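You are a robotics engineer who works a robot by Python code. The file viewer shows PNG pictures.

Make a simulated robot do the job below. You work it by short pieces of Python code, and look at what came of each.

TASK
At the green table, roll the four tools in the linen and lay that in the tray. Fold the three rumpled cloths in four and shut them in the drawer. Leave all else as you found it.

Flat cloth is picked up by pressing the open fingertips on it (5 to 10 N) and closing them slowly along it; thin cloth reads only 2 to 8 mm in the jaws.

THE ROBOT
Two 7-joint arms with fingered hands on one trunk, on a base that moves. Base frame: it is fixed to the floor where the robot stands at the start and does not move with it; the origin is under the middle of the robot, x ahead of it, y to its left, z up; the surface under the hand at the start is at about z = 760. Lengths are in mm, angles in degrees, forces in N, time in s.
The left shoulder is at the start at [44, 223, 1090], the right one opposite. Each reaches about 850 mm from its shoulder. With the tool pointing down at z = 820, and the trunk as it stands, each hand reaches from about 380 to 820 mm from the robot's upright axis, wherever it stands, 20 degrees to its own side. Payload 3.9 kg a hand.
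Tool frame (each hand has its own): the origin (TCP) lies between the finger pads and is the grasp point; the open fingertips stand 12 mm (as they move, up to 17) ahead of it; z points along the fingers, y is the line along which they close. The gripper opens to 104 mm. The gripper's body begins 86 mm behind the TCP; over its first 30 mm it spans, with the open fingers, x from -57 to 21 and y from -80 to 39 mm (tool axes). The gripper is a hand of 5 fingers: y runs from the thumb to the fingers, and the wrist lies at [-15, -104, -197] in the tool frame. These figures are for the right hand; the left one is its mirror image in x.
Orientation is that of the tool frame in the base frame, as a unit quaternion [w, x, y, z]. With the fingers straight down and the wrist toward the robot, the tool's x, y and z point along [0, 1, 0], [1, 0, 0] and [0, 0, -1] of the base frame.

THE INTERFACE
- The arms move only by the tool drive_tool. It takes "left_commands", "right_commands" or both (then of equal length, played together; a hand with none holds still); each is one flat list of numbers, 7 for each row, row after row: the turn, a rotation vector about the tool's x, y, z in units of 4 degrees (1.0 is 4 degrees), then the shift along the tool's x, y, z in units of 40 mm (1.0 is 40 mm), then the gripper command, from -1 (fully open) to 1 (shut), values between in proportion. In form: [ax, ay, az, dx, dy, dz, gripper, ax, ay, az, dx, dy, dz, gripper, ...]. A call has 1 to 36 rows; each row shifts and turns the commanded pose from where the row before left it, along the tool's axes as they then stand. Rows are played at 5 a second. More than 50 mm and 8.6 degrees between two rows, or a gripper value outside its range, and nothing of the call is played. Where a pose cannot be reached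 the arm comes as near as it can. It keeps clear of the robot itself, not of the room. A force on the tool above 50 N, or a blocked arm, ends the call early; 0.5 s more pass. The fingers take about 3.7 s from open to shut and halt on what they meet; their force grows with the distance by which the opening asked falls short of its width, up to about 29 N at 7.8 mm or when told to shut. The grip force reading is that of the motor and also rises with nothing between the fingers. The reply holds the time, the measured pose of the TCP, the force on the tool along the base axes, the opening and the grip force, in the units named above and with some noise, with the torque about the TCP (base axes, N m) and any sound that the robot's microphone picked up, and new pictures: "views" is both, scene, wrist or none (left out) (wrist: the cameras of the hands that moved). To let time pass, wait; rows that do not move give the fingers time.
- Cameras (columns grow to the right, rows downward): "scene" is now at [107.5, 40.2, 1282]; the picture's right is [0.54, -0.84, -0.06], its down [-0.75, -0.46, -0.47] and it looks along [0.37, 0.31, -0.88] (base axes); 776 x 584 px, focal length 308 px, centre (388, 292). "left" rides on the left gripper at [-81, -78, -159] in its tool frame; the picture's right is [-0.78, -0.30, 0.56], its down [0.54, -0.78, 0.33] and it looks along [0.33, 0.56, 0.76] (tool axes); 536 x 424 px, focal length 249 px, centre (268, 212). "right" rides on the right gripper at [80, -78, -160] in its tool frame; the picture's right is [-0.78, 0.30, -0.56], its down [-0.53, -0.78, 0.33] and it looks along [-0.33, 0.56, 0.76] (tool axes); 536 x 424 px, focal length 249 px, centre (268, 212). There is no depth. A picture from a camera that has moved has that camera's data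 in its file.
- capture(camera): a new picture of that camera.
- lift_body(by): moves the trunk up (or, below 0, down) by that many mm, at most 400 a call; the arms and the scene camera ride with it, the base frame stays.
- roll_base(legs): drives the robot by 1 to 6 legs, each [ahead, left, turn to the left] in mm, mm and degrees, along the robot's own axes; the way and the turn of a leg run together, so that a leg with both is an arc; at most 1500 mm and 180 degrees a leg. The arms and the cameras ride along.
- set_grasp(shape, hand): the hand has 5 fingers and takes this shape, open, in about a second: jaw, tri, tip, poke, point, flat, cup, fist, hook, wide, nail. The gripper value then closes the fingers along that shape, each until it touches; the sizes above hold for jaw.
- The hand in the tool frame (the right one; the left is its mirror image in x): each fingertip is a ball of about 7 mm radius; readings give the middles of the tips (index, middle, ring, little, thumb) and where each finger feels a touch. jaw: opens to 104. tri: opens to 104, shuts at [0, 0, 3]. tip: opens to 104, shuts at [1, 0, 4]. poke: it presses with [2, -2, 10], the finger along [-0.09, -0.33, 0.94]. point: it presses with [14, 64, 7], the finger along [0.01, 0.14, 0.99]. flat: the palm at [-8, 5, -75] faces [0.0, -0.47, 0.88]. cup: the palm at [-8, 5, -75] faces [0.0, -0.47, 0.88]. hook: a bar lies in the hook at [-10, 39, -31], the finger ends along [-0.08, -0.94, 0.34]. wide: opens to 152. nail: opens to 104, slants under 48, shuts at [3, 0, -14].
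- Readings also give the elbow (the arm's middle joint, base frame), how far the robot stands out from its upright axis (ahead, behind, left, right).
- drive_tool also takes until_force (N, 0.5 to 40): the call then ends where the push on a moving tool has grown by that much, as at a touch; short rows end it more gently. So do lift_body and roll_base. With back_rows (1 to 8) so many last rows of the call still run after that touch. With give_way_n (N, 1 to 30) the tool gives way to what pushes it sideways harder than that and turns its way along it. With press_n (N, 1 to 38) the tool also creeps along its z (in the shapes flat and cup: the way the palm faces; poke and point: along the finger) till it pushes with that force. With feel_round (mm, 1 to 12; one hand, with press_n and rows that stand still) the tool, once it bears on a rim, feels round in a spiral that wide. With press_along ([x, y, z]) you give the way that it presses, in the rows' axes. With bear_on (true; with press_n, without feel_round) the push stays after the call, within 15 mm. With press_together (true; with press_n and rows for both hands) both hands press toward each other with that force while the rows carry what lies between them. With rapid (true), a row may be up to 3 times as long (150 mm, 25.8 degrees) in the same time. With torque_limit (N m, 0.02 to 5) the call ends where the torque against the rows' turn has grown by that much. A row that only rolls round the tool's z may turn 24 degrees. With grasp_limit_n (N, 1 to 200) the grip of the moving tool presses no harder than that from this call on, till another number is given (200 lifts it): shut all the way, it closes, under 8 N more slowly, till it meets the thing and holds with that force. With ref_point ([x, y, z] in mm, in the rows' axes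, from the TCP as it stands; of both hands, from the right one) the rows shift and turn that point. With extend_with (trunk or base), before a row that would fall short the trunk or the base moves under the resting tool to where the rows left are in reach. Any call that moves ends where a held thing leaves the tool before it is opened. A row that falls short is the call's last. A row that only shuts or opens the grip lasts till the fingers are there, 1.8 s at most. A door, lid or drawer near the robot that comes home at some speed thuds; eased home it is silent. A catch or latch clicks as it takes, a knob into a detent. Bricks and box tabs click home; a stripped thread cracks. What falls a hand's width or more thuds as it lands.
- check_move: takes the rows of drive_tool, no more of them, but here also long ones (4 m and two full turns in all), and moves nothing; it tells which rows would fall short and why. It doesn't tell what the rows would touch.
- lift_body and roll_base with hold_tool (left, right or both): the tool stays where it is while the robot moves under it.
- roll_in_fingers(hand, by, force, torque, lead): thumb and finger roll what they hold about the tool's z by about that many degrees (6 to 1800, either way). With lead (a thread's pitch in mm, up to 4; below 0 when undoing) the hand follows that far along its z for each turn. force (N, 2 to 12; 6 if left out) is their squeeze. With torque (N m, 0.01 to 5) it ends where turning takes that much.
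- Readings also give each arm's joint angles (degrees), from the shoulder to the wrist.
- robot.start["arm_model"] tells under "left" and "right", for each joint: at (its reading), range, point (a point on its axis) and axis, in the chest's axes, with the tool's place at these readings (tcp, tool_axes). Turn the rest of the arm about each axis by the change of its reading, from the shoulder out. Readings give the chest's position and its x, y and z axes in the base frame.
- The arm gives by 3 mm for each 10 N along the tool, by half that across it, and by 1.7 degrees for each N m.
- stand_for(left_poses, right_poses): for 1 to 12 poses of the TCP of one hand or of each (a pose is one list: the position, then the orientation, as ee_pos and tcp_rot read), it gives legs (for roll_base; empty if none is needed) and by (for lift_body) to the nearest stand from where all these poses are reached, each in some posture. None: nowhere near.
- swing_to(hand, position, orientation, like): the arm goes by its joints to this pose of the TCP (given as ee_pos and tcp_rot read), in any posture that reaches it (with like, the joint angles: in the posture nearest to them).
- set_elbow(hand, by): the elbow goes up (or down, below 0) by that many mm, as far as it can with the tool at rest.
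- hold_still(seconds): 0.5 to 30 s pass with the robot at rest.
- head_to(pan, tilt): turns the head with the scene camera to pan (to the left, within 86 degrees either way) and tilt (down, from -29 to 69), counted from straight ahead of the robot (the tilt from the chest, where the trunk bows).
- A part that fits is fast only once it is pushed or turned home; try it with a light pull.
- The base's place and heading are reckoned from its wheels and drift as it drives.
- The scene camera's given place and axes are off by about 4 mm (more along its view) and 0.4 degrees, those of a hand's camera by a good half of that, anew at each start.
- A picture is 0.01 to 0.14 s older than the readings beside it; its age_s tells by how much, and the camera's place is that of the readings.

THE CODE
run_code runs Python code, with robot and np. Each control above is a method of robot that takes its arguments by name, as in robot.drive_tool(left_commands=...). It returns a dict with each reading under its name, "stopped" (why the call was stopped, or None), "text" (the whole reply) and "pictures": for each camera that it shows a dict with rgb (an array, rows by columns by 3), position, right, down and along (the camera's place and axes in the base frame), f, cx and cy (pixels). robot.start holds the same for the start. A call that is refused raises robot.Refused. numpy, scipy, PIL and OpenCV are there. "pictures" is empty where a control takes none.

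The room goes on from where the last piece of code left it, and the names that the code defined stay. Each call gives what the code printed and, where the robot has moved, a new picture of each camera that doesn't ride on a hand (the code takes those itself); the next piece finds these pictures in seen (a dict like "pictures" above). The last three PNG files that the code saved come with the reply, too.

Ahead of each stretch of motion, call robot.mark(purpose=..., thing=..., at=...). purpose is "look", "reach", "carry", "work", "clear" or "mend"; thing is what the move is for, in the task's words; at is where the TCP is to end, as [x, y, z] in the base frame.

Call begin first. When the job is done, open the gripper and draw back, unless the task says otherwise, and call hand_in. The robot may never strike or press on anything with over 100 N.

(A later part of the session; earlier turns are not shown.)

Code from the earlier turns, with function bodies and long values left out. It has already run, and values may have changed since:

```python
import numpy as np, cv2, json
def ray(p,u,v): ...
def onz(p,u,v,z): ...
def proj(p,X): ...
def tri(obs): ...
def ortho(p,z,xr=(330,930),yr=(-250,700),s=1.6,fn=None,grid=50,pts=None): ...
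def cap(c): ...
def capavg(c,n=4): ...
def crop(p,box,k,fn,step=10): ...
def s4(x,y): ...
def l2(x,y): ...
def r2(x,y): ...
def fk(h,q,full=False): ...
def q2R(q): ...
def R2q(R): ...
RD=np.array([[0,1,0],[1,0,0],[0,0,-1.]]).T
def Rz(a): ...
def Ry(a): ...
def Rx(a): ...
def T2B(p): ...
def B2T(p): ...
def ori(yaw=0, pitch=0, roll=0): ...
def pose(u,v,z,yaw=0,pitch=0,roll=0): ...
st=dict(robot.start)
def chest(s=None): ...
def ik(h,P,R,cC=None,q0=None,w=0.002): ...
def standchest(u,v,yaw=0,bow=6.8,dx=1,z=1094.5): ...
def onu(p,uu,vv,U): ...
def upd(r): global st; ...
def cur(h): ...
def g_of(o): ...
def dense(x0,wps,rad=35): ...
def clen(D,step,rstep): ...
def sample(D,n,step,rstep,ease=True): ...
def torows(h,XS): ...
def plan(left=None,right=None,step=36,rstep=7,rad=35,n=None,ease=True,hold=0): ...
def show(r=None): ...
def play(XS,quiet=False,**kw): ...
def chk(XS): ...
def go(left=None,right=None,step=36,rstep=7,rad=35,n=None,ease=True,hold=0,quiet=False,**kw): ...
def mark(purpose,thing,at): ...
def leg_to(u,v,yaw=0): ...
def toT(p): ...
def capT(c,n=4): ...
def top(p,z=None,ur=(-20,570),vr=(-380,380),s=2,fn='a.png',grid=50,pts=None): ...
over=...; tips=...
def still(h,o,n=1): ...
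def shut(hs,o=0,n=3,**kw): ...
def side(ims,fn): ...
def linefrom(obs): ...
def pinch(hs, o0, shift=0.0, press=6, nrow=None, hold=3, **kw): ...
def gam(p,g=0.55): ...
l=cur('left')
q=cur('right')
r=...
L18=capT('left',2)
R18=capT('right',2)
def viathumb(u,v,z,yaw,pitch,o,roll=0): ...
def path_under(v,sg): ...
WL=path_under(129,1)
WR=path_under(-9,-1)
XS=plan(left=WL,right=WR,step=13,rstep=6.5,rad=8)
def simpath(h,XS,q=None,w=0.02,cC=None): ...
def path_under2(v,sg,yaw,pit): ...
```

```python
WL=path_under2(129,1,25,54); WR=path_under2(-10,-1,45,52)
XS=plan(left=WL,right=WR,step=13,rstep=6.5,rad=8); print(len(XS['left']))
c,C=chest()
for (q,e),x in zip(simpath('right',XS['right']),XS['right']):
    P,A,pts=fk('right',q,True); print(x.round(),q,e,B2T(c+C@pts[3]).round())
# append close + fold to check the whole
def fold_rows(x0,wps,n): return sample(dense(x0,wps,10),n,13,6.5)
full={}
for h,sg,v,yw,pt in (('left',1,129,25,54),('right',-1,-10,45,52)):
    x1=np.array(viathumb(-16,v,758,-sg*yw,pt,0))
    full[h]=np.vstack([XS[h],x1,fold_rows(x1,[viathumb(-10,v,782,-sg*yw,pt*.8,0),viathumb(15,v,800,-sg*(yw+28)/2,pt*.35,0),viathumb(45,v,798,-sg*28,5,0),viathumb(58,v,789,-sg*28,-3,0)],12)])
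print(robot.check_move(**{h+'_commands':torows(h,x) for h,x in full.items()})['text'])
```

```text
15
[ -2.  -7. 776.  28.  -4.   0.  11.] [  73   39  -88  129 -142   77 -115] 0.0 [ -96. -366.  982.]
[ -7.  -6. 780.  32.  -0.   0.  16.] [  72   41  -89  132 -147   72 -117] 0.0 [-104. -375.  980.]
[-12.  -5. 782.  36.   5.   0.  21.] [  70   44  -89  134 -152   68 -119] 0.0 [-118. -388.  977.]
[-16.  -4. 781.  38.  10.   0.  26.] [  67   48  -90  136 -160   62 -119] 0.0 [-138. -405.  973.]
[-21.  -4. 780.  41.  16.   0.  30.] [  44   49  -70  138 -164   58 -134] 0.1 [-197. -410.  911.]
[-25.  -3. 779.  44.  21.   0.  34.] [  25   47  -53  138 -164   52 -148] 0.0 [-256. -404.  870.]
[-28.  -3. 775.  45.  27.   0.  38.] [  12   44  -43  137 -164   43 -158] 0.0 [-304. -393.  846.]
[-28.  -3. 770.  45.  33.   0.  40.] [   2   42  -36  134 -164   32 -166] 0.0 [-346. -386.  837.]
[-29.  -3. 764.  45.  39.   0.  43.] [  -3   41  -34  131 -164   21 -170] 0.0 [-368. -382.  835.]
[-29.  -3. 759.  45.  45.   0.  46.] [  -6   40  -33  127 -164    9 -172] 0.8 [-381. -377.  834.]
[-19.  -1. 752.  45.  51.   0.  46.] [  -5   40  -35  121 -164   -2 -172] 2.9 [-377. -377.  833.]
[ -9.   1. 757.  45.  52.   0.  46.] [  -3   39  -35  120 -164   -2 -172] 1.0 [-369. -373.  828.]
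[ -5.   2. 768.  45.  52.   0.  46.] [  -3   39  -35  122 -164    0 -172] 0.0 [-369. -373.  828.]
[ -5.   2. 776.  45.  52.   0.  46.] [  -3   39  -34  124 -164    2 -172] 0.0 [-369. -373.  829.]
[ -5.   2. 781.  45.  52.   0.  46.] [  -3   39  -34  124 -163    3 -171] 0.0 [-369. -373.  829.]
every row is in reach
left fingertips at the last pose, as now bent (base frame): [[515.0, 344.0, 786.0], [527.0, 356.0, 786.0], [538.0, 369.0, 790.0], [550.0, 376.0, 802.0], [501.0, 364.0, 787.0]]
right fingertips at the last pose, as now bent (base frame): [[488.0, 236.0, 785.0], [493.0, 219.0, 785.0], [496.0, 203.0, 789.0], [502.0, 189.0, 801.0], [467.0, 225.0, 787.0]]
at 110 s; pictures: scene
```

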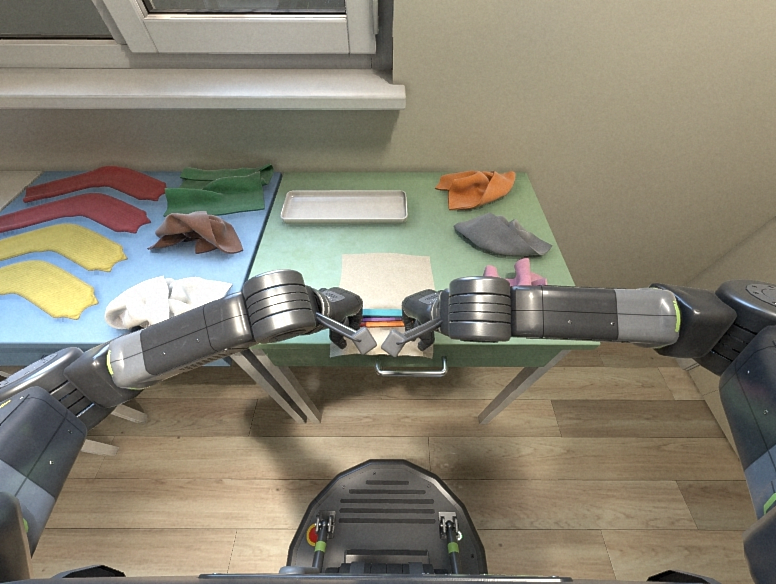

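```python
mark('reach','linen (near edge)',WR[-1])
r=play(XS); print(r.get('left_touch'),r.get('right_touch'))
print(tips('left').round(1),tips('right').round(1))
L19=capT('left',2); R19=capT('right',2); S19=capT('scene',2)
side([over(gam(L19,.8),[],None,3,(200,30,500,360)),over(gam(R19,.8),[],None,3,(36,30,336,360))],'v2.png')
crop(S19,(290,230,490,390),6,'v1.png')
```

```text
L [ -3.2 122.1 780.4 -25.7  53.9   0.9] w 44.6 gf 0.1 F [-0.1, 0.0, -0.6] q [ 10  48 -61 128 -73 -43  98]
R [ -5.2   1.3 778.4  45.   51.5   0.1] w 45.1 gf 0.1 F [0.3, 0.4, -0.4] q [  -3   40  -34  124 -162    3 -172]
t 114.8 stopped: None
  | left joints allow a turn about the tool's z of: [120.0, -100.0] | right joints allow a turn about the tool's z of: [40.0, -10.0]
None None
[[ 12.8 107.2 801.9]
 [ 20.1 123.2 802.9]
 [ 25.  140.1 804.5]
 [ 23.  157.  813.6]
 [-17.1 128.2 753.9]] [[  6.   20.8 799.3]
 [ 17.9   8.9 799.4]
 [ 27.8  -5.5 801.7]
 [ 32.9 -21.8 810.6]
 [-16.5 -11.3 752.8]]
at 115 s; pictures: scene, v2.png, v1.png
```

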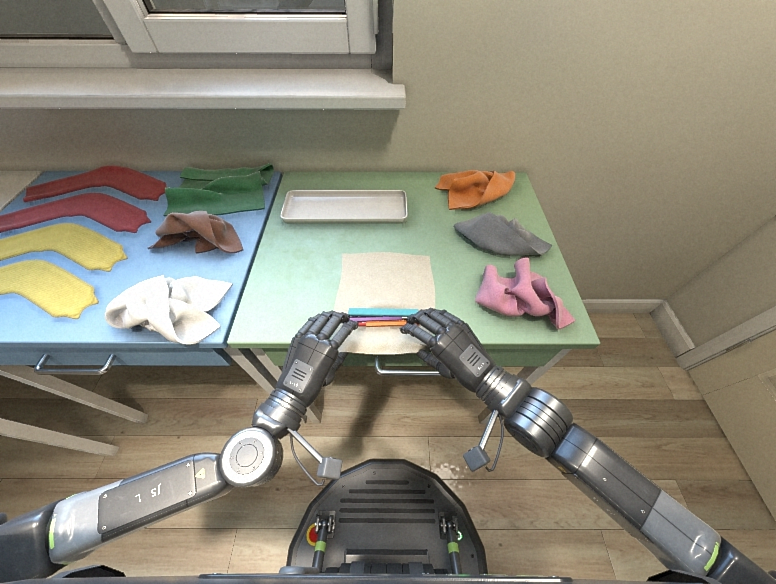

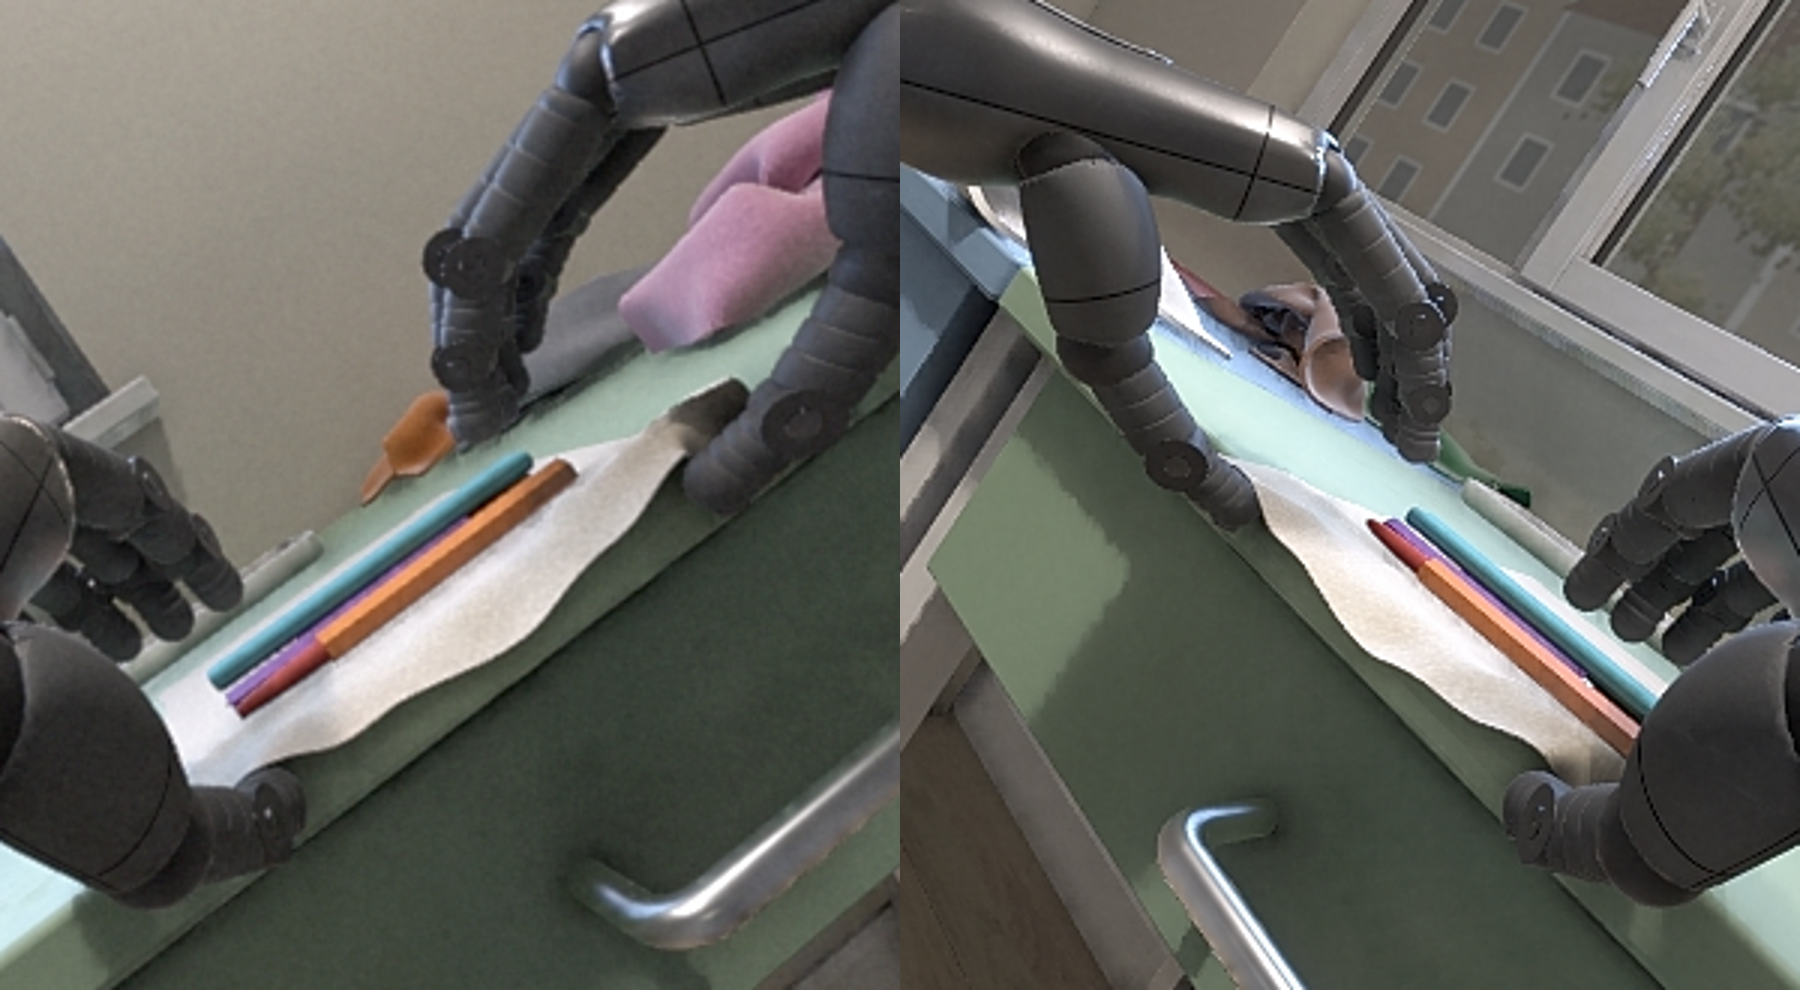

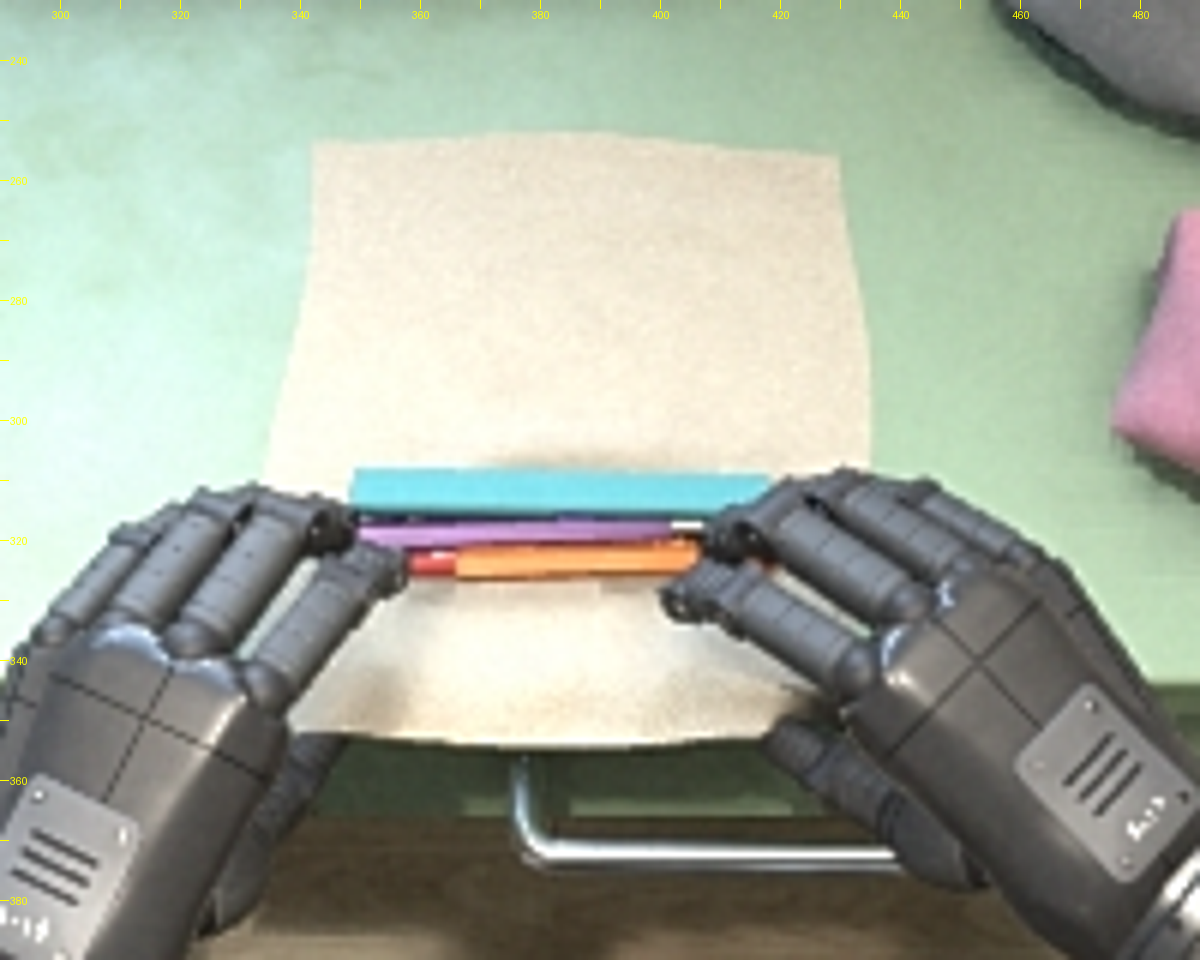

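```python
mark('reach','linen (near edge)',viathumb(-14.5,-10,757,45,52,0))
XS=plan(left=[viathumb(-14.5,129,757,-25,54,0)],right=[viathumb(-14.5,-10,757,45,52,0)],n=9,ease=False,hold=3)
r=play(XS,grasp_limit_n=8); print(r.get('left_touch'),r.get('right_touch'))
print(st['left_fingertips'],st['right_fingertips'])
L20=capT('left',1); R20=capT('right',1)
side([over(gam(L20,.7),[],None,3,(200,30,500,360)),over(gam(R20,.7),[],None,3,(36,30,336,360))],'v2.png')
```

```text
L [-12.2 128.1 766.7 -24.8  54.   -0.3] w 0.0 gf 8.4 F [0.0, -0.9, 3.7] q [  8  49 -62 126 -78 -43 103]
R [-12.2  -8.3 767.6  45.6  52.3  -1.1] w 0.0 gf 7.7 F [1.0, 0.6, 4.6] q [  -5   40  -33  123 -163   -1 -173]
t 117.7 stopped: None
  | left joints allow a turn about the tool's z of: [120.0, -110.0] | right joints allow a turn about the tool's z of: [50.0, 0.0]
None None
[[-4.8, 1.0, 2.9], [11.1, 3.2, 4.9], [28.2, 0.9, 1.0], [41.8, 0.6, -11.9], [4.0, -7.5, 4.6]] [[6.1, 4.2, 3.9], [-10.8, 3.6, 6.6], [-28.3, -0.2, 1.3], [-43.4, 2.1, -11.7], [-1.3, -7.6, 3.8]]
at 118 s; pictures: scene, v2.png
```

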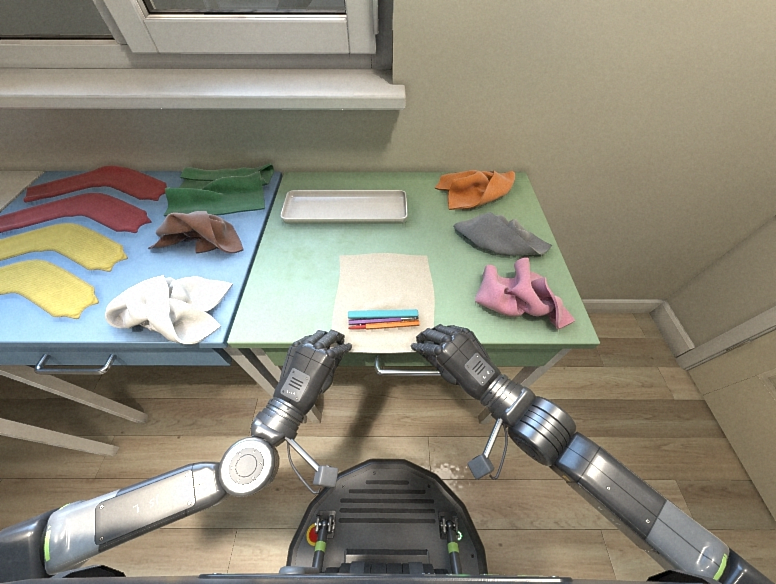

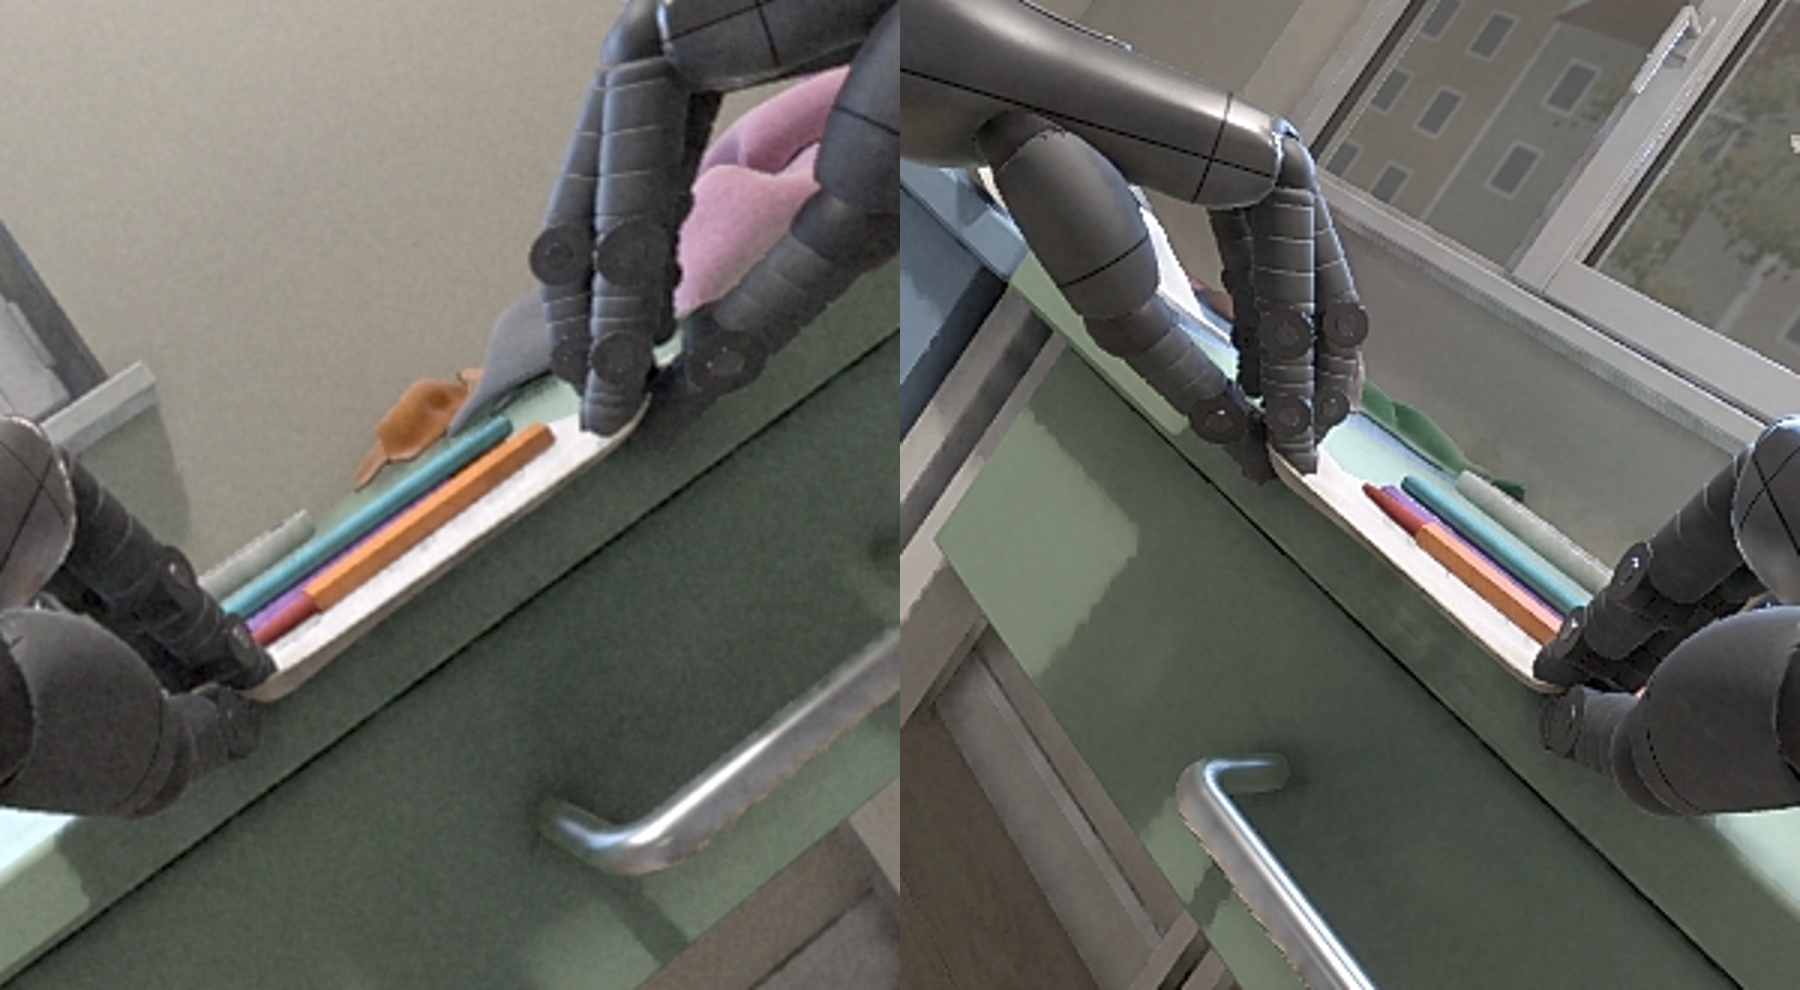

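```python
mark('work','linen (fold near edge over the tools)',[48,-7,798])
XS=plan(left=[[-9,128,785,-25,48,0],[12,127,800,-27,26],[48,127,798,-28,3]],right=[[-9,-8,785,45,46,0],[12,-7,800,39,25],[48,-7,798,29,3]],step=10,rstep=5,rad=12)
print(len(XS['left'])); c=chk(XS)
if 'fall short' not in c['text']:
    r=play(XS); print(r.get('left_touch'),r.get('right_touch'))
    L21=capT('left',1); R21=capT('right',1)
    side([over(gam(L21,.7),[],None,3,(200,0,500,330)),over(gam(R21,.7),[],None,3,(36,0,336,330))],'v2.png')
```

```text
13
check: every row is in reach
left fingertips at the last pose, as now bent (base frame): [[492.0, 356.0, 793.0], [506.0, 367.0, 791.0], [516.0, 381.0, 795.0], [524.0, 392.0, 808.0], [493.0, 368.0, 792.0]]
right fingertips at the last pose, as now bent (base frame): [[465.0, 238.0, 792.0], [469.0, 221.0, 790.0], [470.0, 204.0, 794.0], [475.0, 190.0, 807.0], [456.0, 227.0, 791.0]]
L [ 48.8 126.4 796.  -28.3   2.9  -0.2] w 0.0 gf 7.9 F [-1.3, -3.4, -0.1] q [ 56  42 -64 126  35 -76  47]
R [ 50.   -6.7 795.6  28.9   2.5   0.3] w 0.0 gf 7.9 F [0.7, 3.4, -0.5] q [  43   30  -50  124 -151   85 -145]
t 121.1 stopped: None
  | left joints allow a turn about the tool's z of: [220.0, -50.0] | right joints allow a turn about the tool's z of: [50.0, -30.0]
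None None
at 123 s; pictures: scene, v2.png
```

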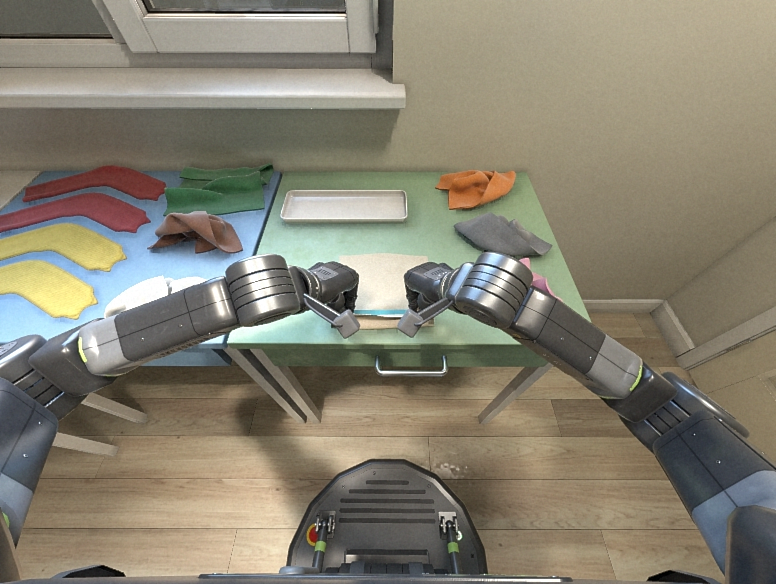

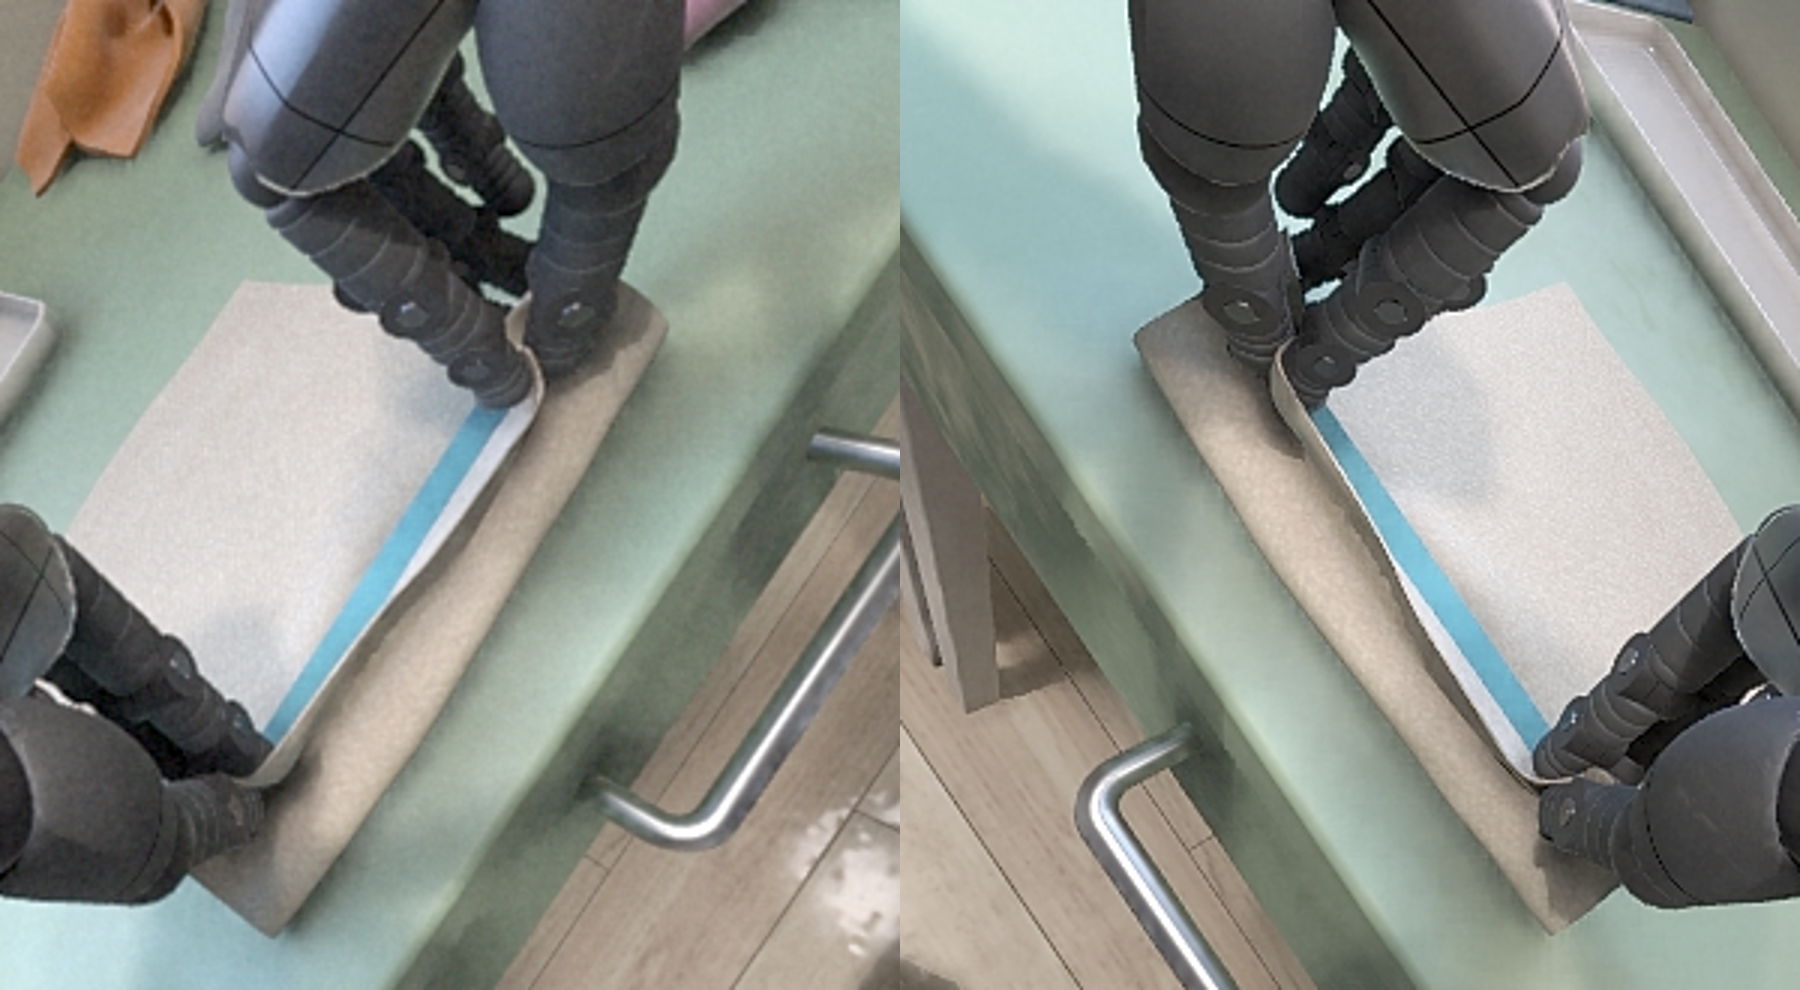

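```python
mark('work','linen (fold near edge over the tools)',[73,-5,791])
r=go(left=[[62,124.5,796,-29,-1],[73,124.5,791,-30,-4]],right=[[62,-5,796,30,-1],[73,-5,791,31,-4]],n=5,rad=6); print(r.get('left_touch'),r.get('right_touch'))
L22=capT('left',1); R22=capT('right',1)
side([over(gam(L22,.7),[],None,3,(200,0,500,330)),over(gam(R22,.7),[],None,3,(36,0,336,330))],'v2.png')
side([top(L22,772,(-20,160),(-60,180),4,None,10),top(R22,772,(-20,160),(-60,180),4,None,10)],'v1.png')
```

```text
L [ 73.4 125.3 790.2 -30.   -4.   -0.1] w 0.0 gf 8.1 F [-0.8, -1.4, -0.1] q [ 60  37 -65 116  44 -77  40]
R [ 72.1  -4.7 790.5  30.9  -3.5   0.5] w 0.0 gf 8.7 F [0.1, 1.7, -0.3] q [  51   29  -53  116 -142   85 -147]
t 124.7 stopped: None
  | left joints allow a turn about the tool's z of: [200.0, -130.0] | right joints allow a turn about the tool's z of: [50.0, -20.0]
None None
at 125 s; pictures: scene, v2.png, v1.png
```

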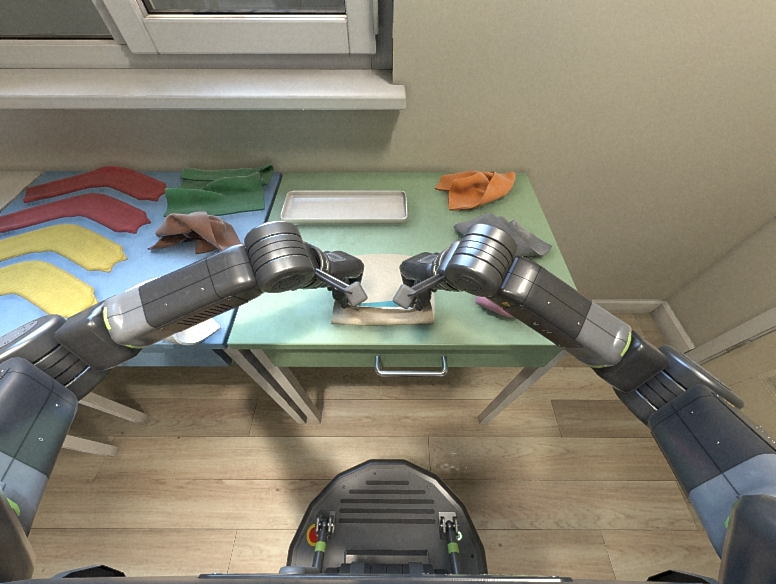

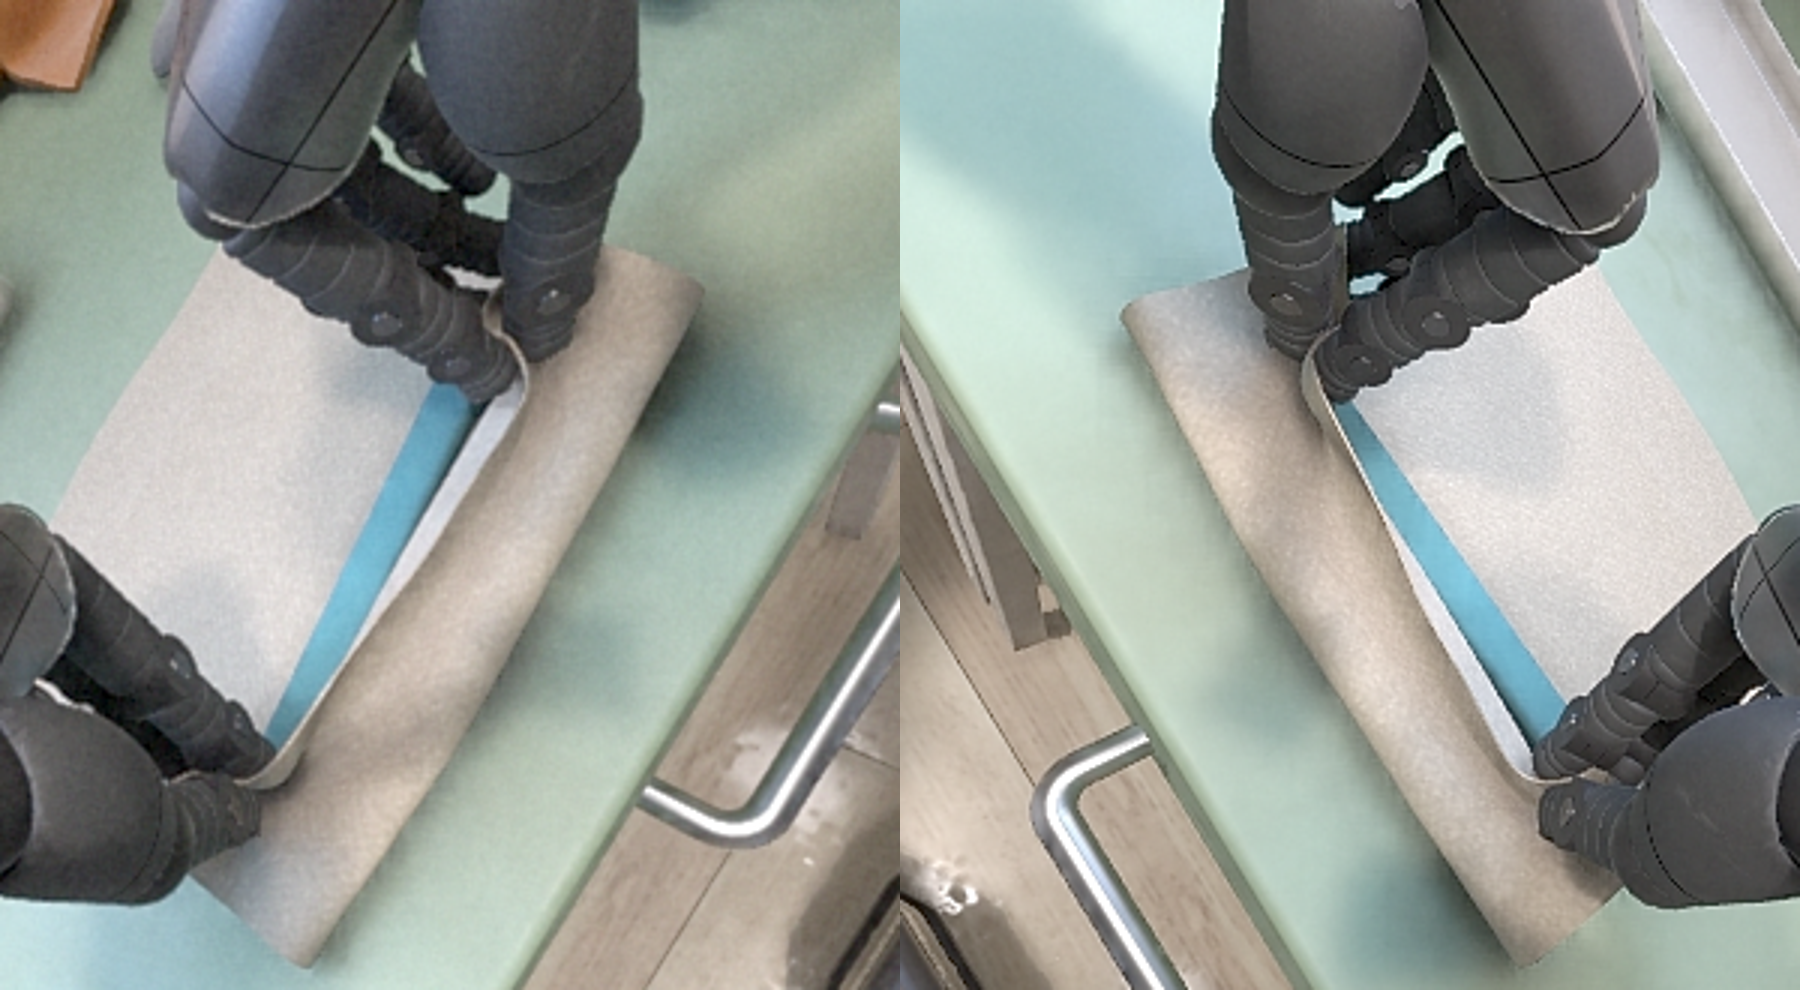

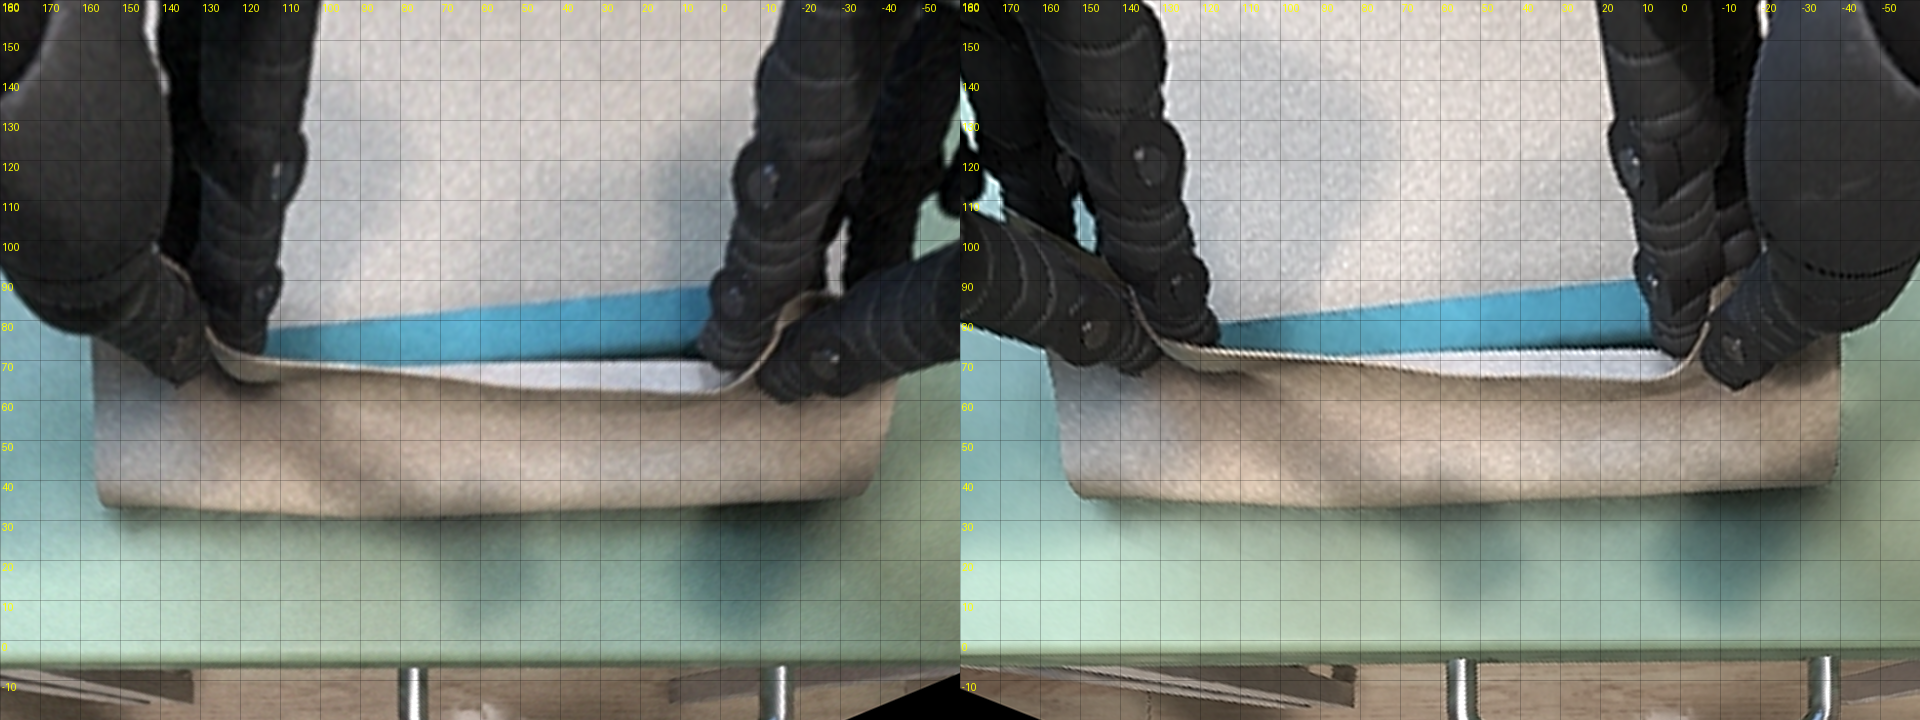

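```python
mark('work','linen (fold near edge over the tools)',[92,-4,793])
r=go(left=[[75,124,795],[87,124,794,-30,-4]],right=[[74,-4,796],[92,-4,794,31,-4]],n=4,rad=4,ease=False)
L23=capT('left',1); R23=capT('right',1)
side([top(L23,772,(-20,160),(-60,180),4,None,10),top(R23,772,(-20,160),(-60,180),4,None,10)],'v1.png')
side([over(gam(L23,.7),[],None,3,(200,0,500,330)),over(gam(R23,.7),[],None,3,(36,0,336,330))],'v2.png')
```

```text
L [ 85.5 124.2 795.1 -30.   -4.   -0.1] w 0.0 gf 8.2 F [-0.4, -1.0, -0.1] q [ 61  36 -64 114  45 -77  38]
R [ 90.9  -4.5 794.4  30.9  -4.2   0.3] w 0.0 gf 8.3 F [0.1, 1.3, -0.5] q [  53   28  -53  111 -140   85 -149]
t 126.8 stopped: None
  | left joints allow a turn about the tool's z of: [200.0, -130.0] | right joints allow a turn about the tool's z of: [320.0, -20.0]
at 127 s; pictures: scene, v1.png, v2.png
```

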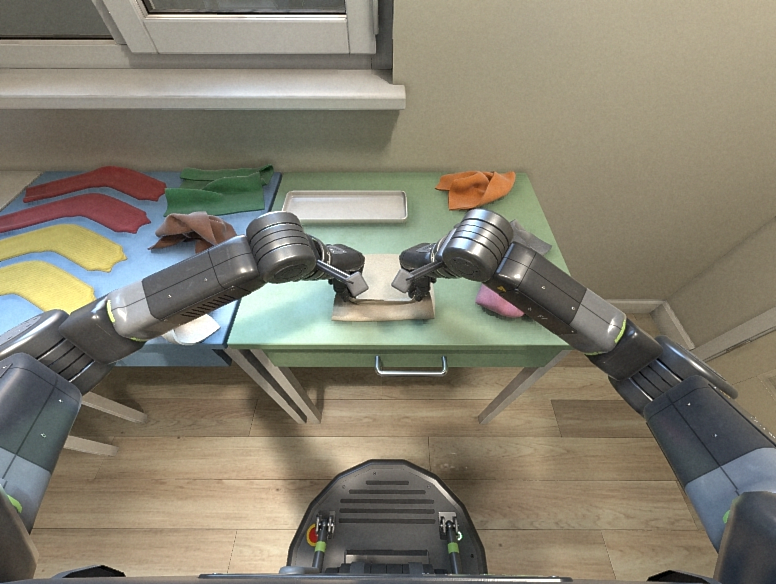

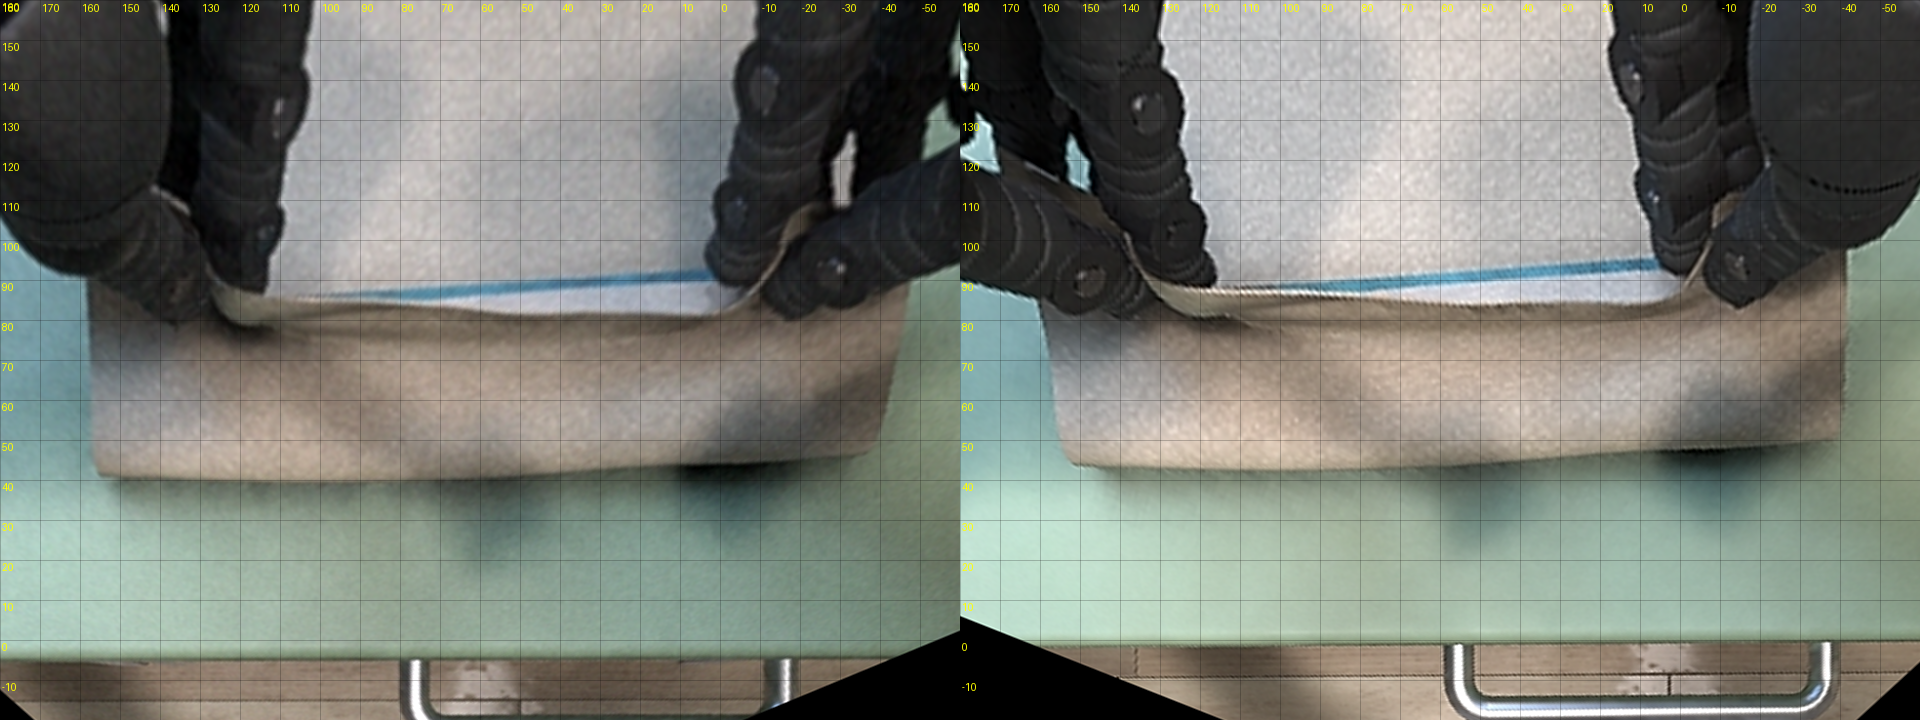

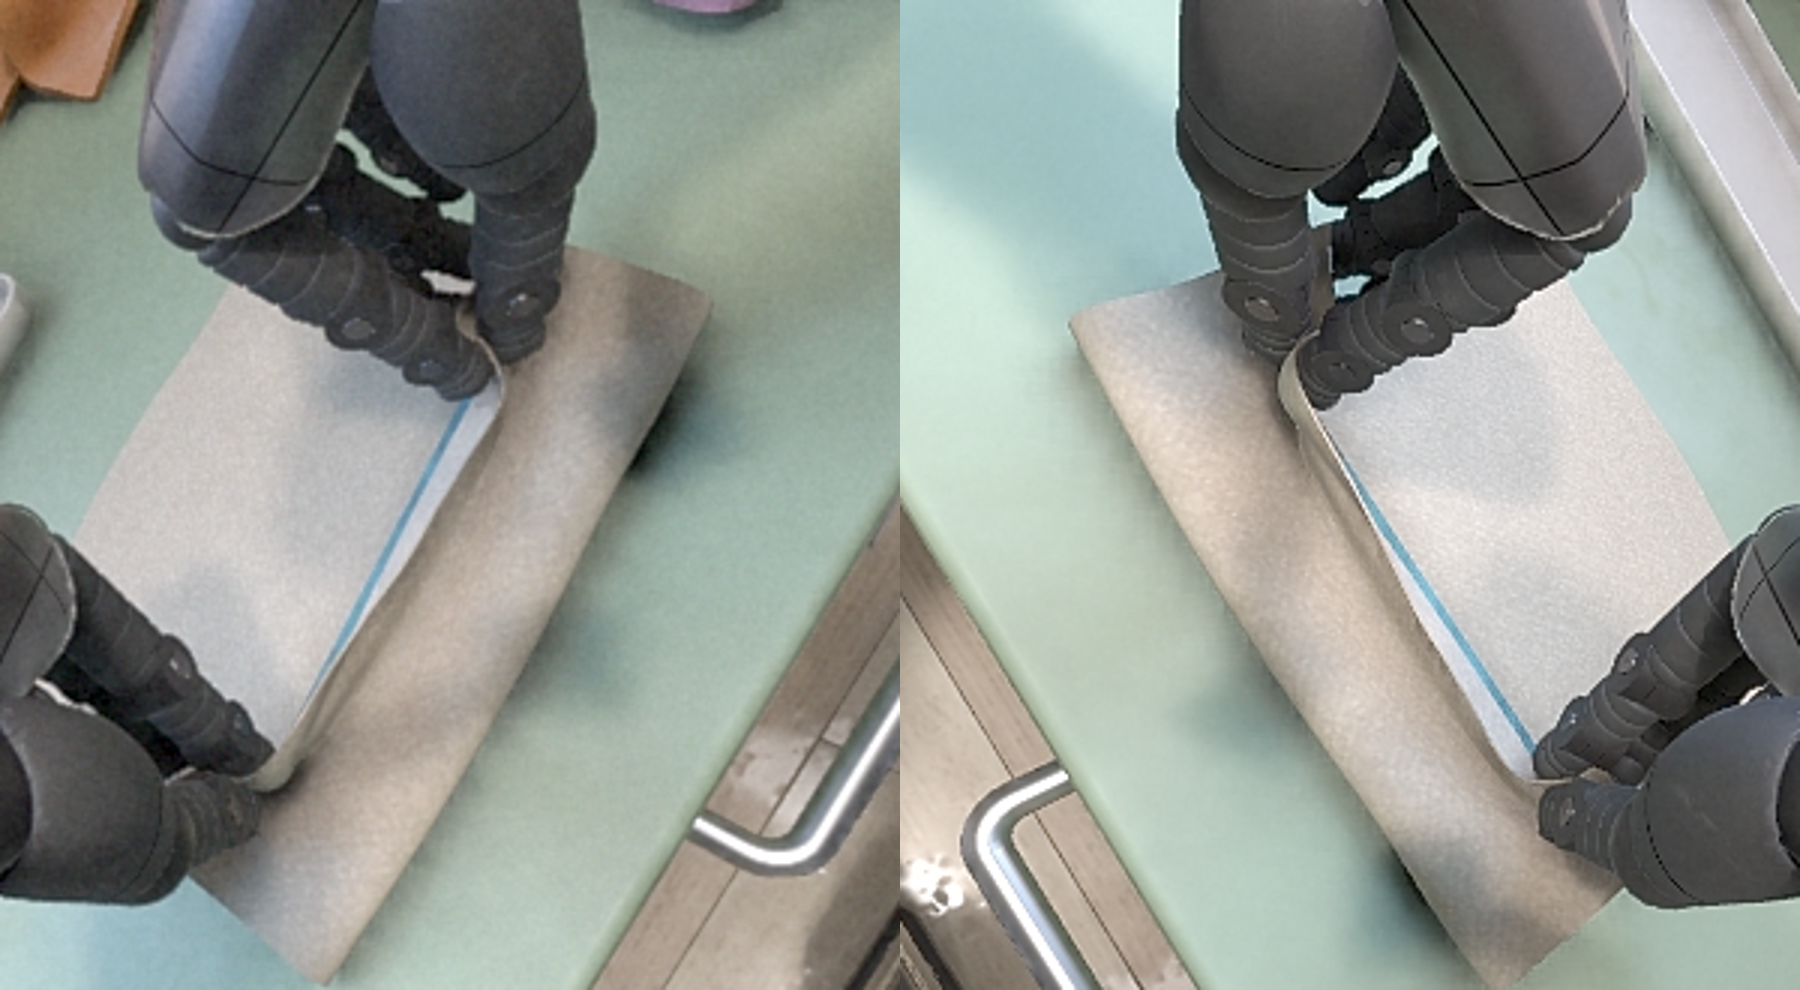

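```python
tl=tips('left')[4]; tr=tips('right')[4]; print(tl,tr)
mark('work','linen (smooth the flap)',[112,0,785])
r=go(left=[viathumb(tl[0]+1,tl[1],tl[2]-2,-30,0,22)],right=[viathumb(tr[0]+1,tr[1],tr[2]-2,31,0,22)],n=4,ease=False,hold=1)
L24=capT('left',1); R24=capT('right',1)
side([over(gam(L24,.7),[],None,3,(200,0,500,330)),over(gam(R24,.7),[],None,3,(36,0,336,330))],'v2.png')
```

```text
[ 80.96717448 130.11393392 792.67201484] [ 84.62730248 -10.4431235  791.10425668]
L [ 98.3 121.3 793.4 -30.1  -0.   -0.1] w 21.3 gf 0.1 F [-0.2, 0.1, -0.2] q [ 61  37 -65 114  42 -73  39]
R [101.1  -1.3 791.9  31.3  -0.1  -0.1] w 22.7 gf 0.0 F [0.1, 0.3, -0.4] q [  52   28  -53  112 -143   80 -150]
t 128.6 stopped: None
  | left joints allow a turn about the tool's z of: [200.0, -60.0] | right joints allow a turn about the tool's z of: [60.0, -20.0]
at 129 s; pictures: scene, v2.png
```

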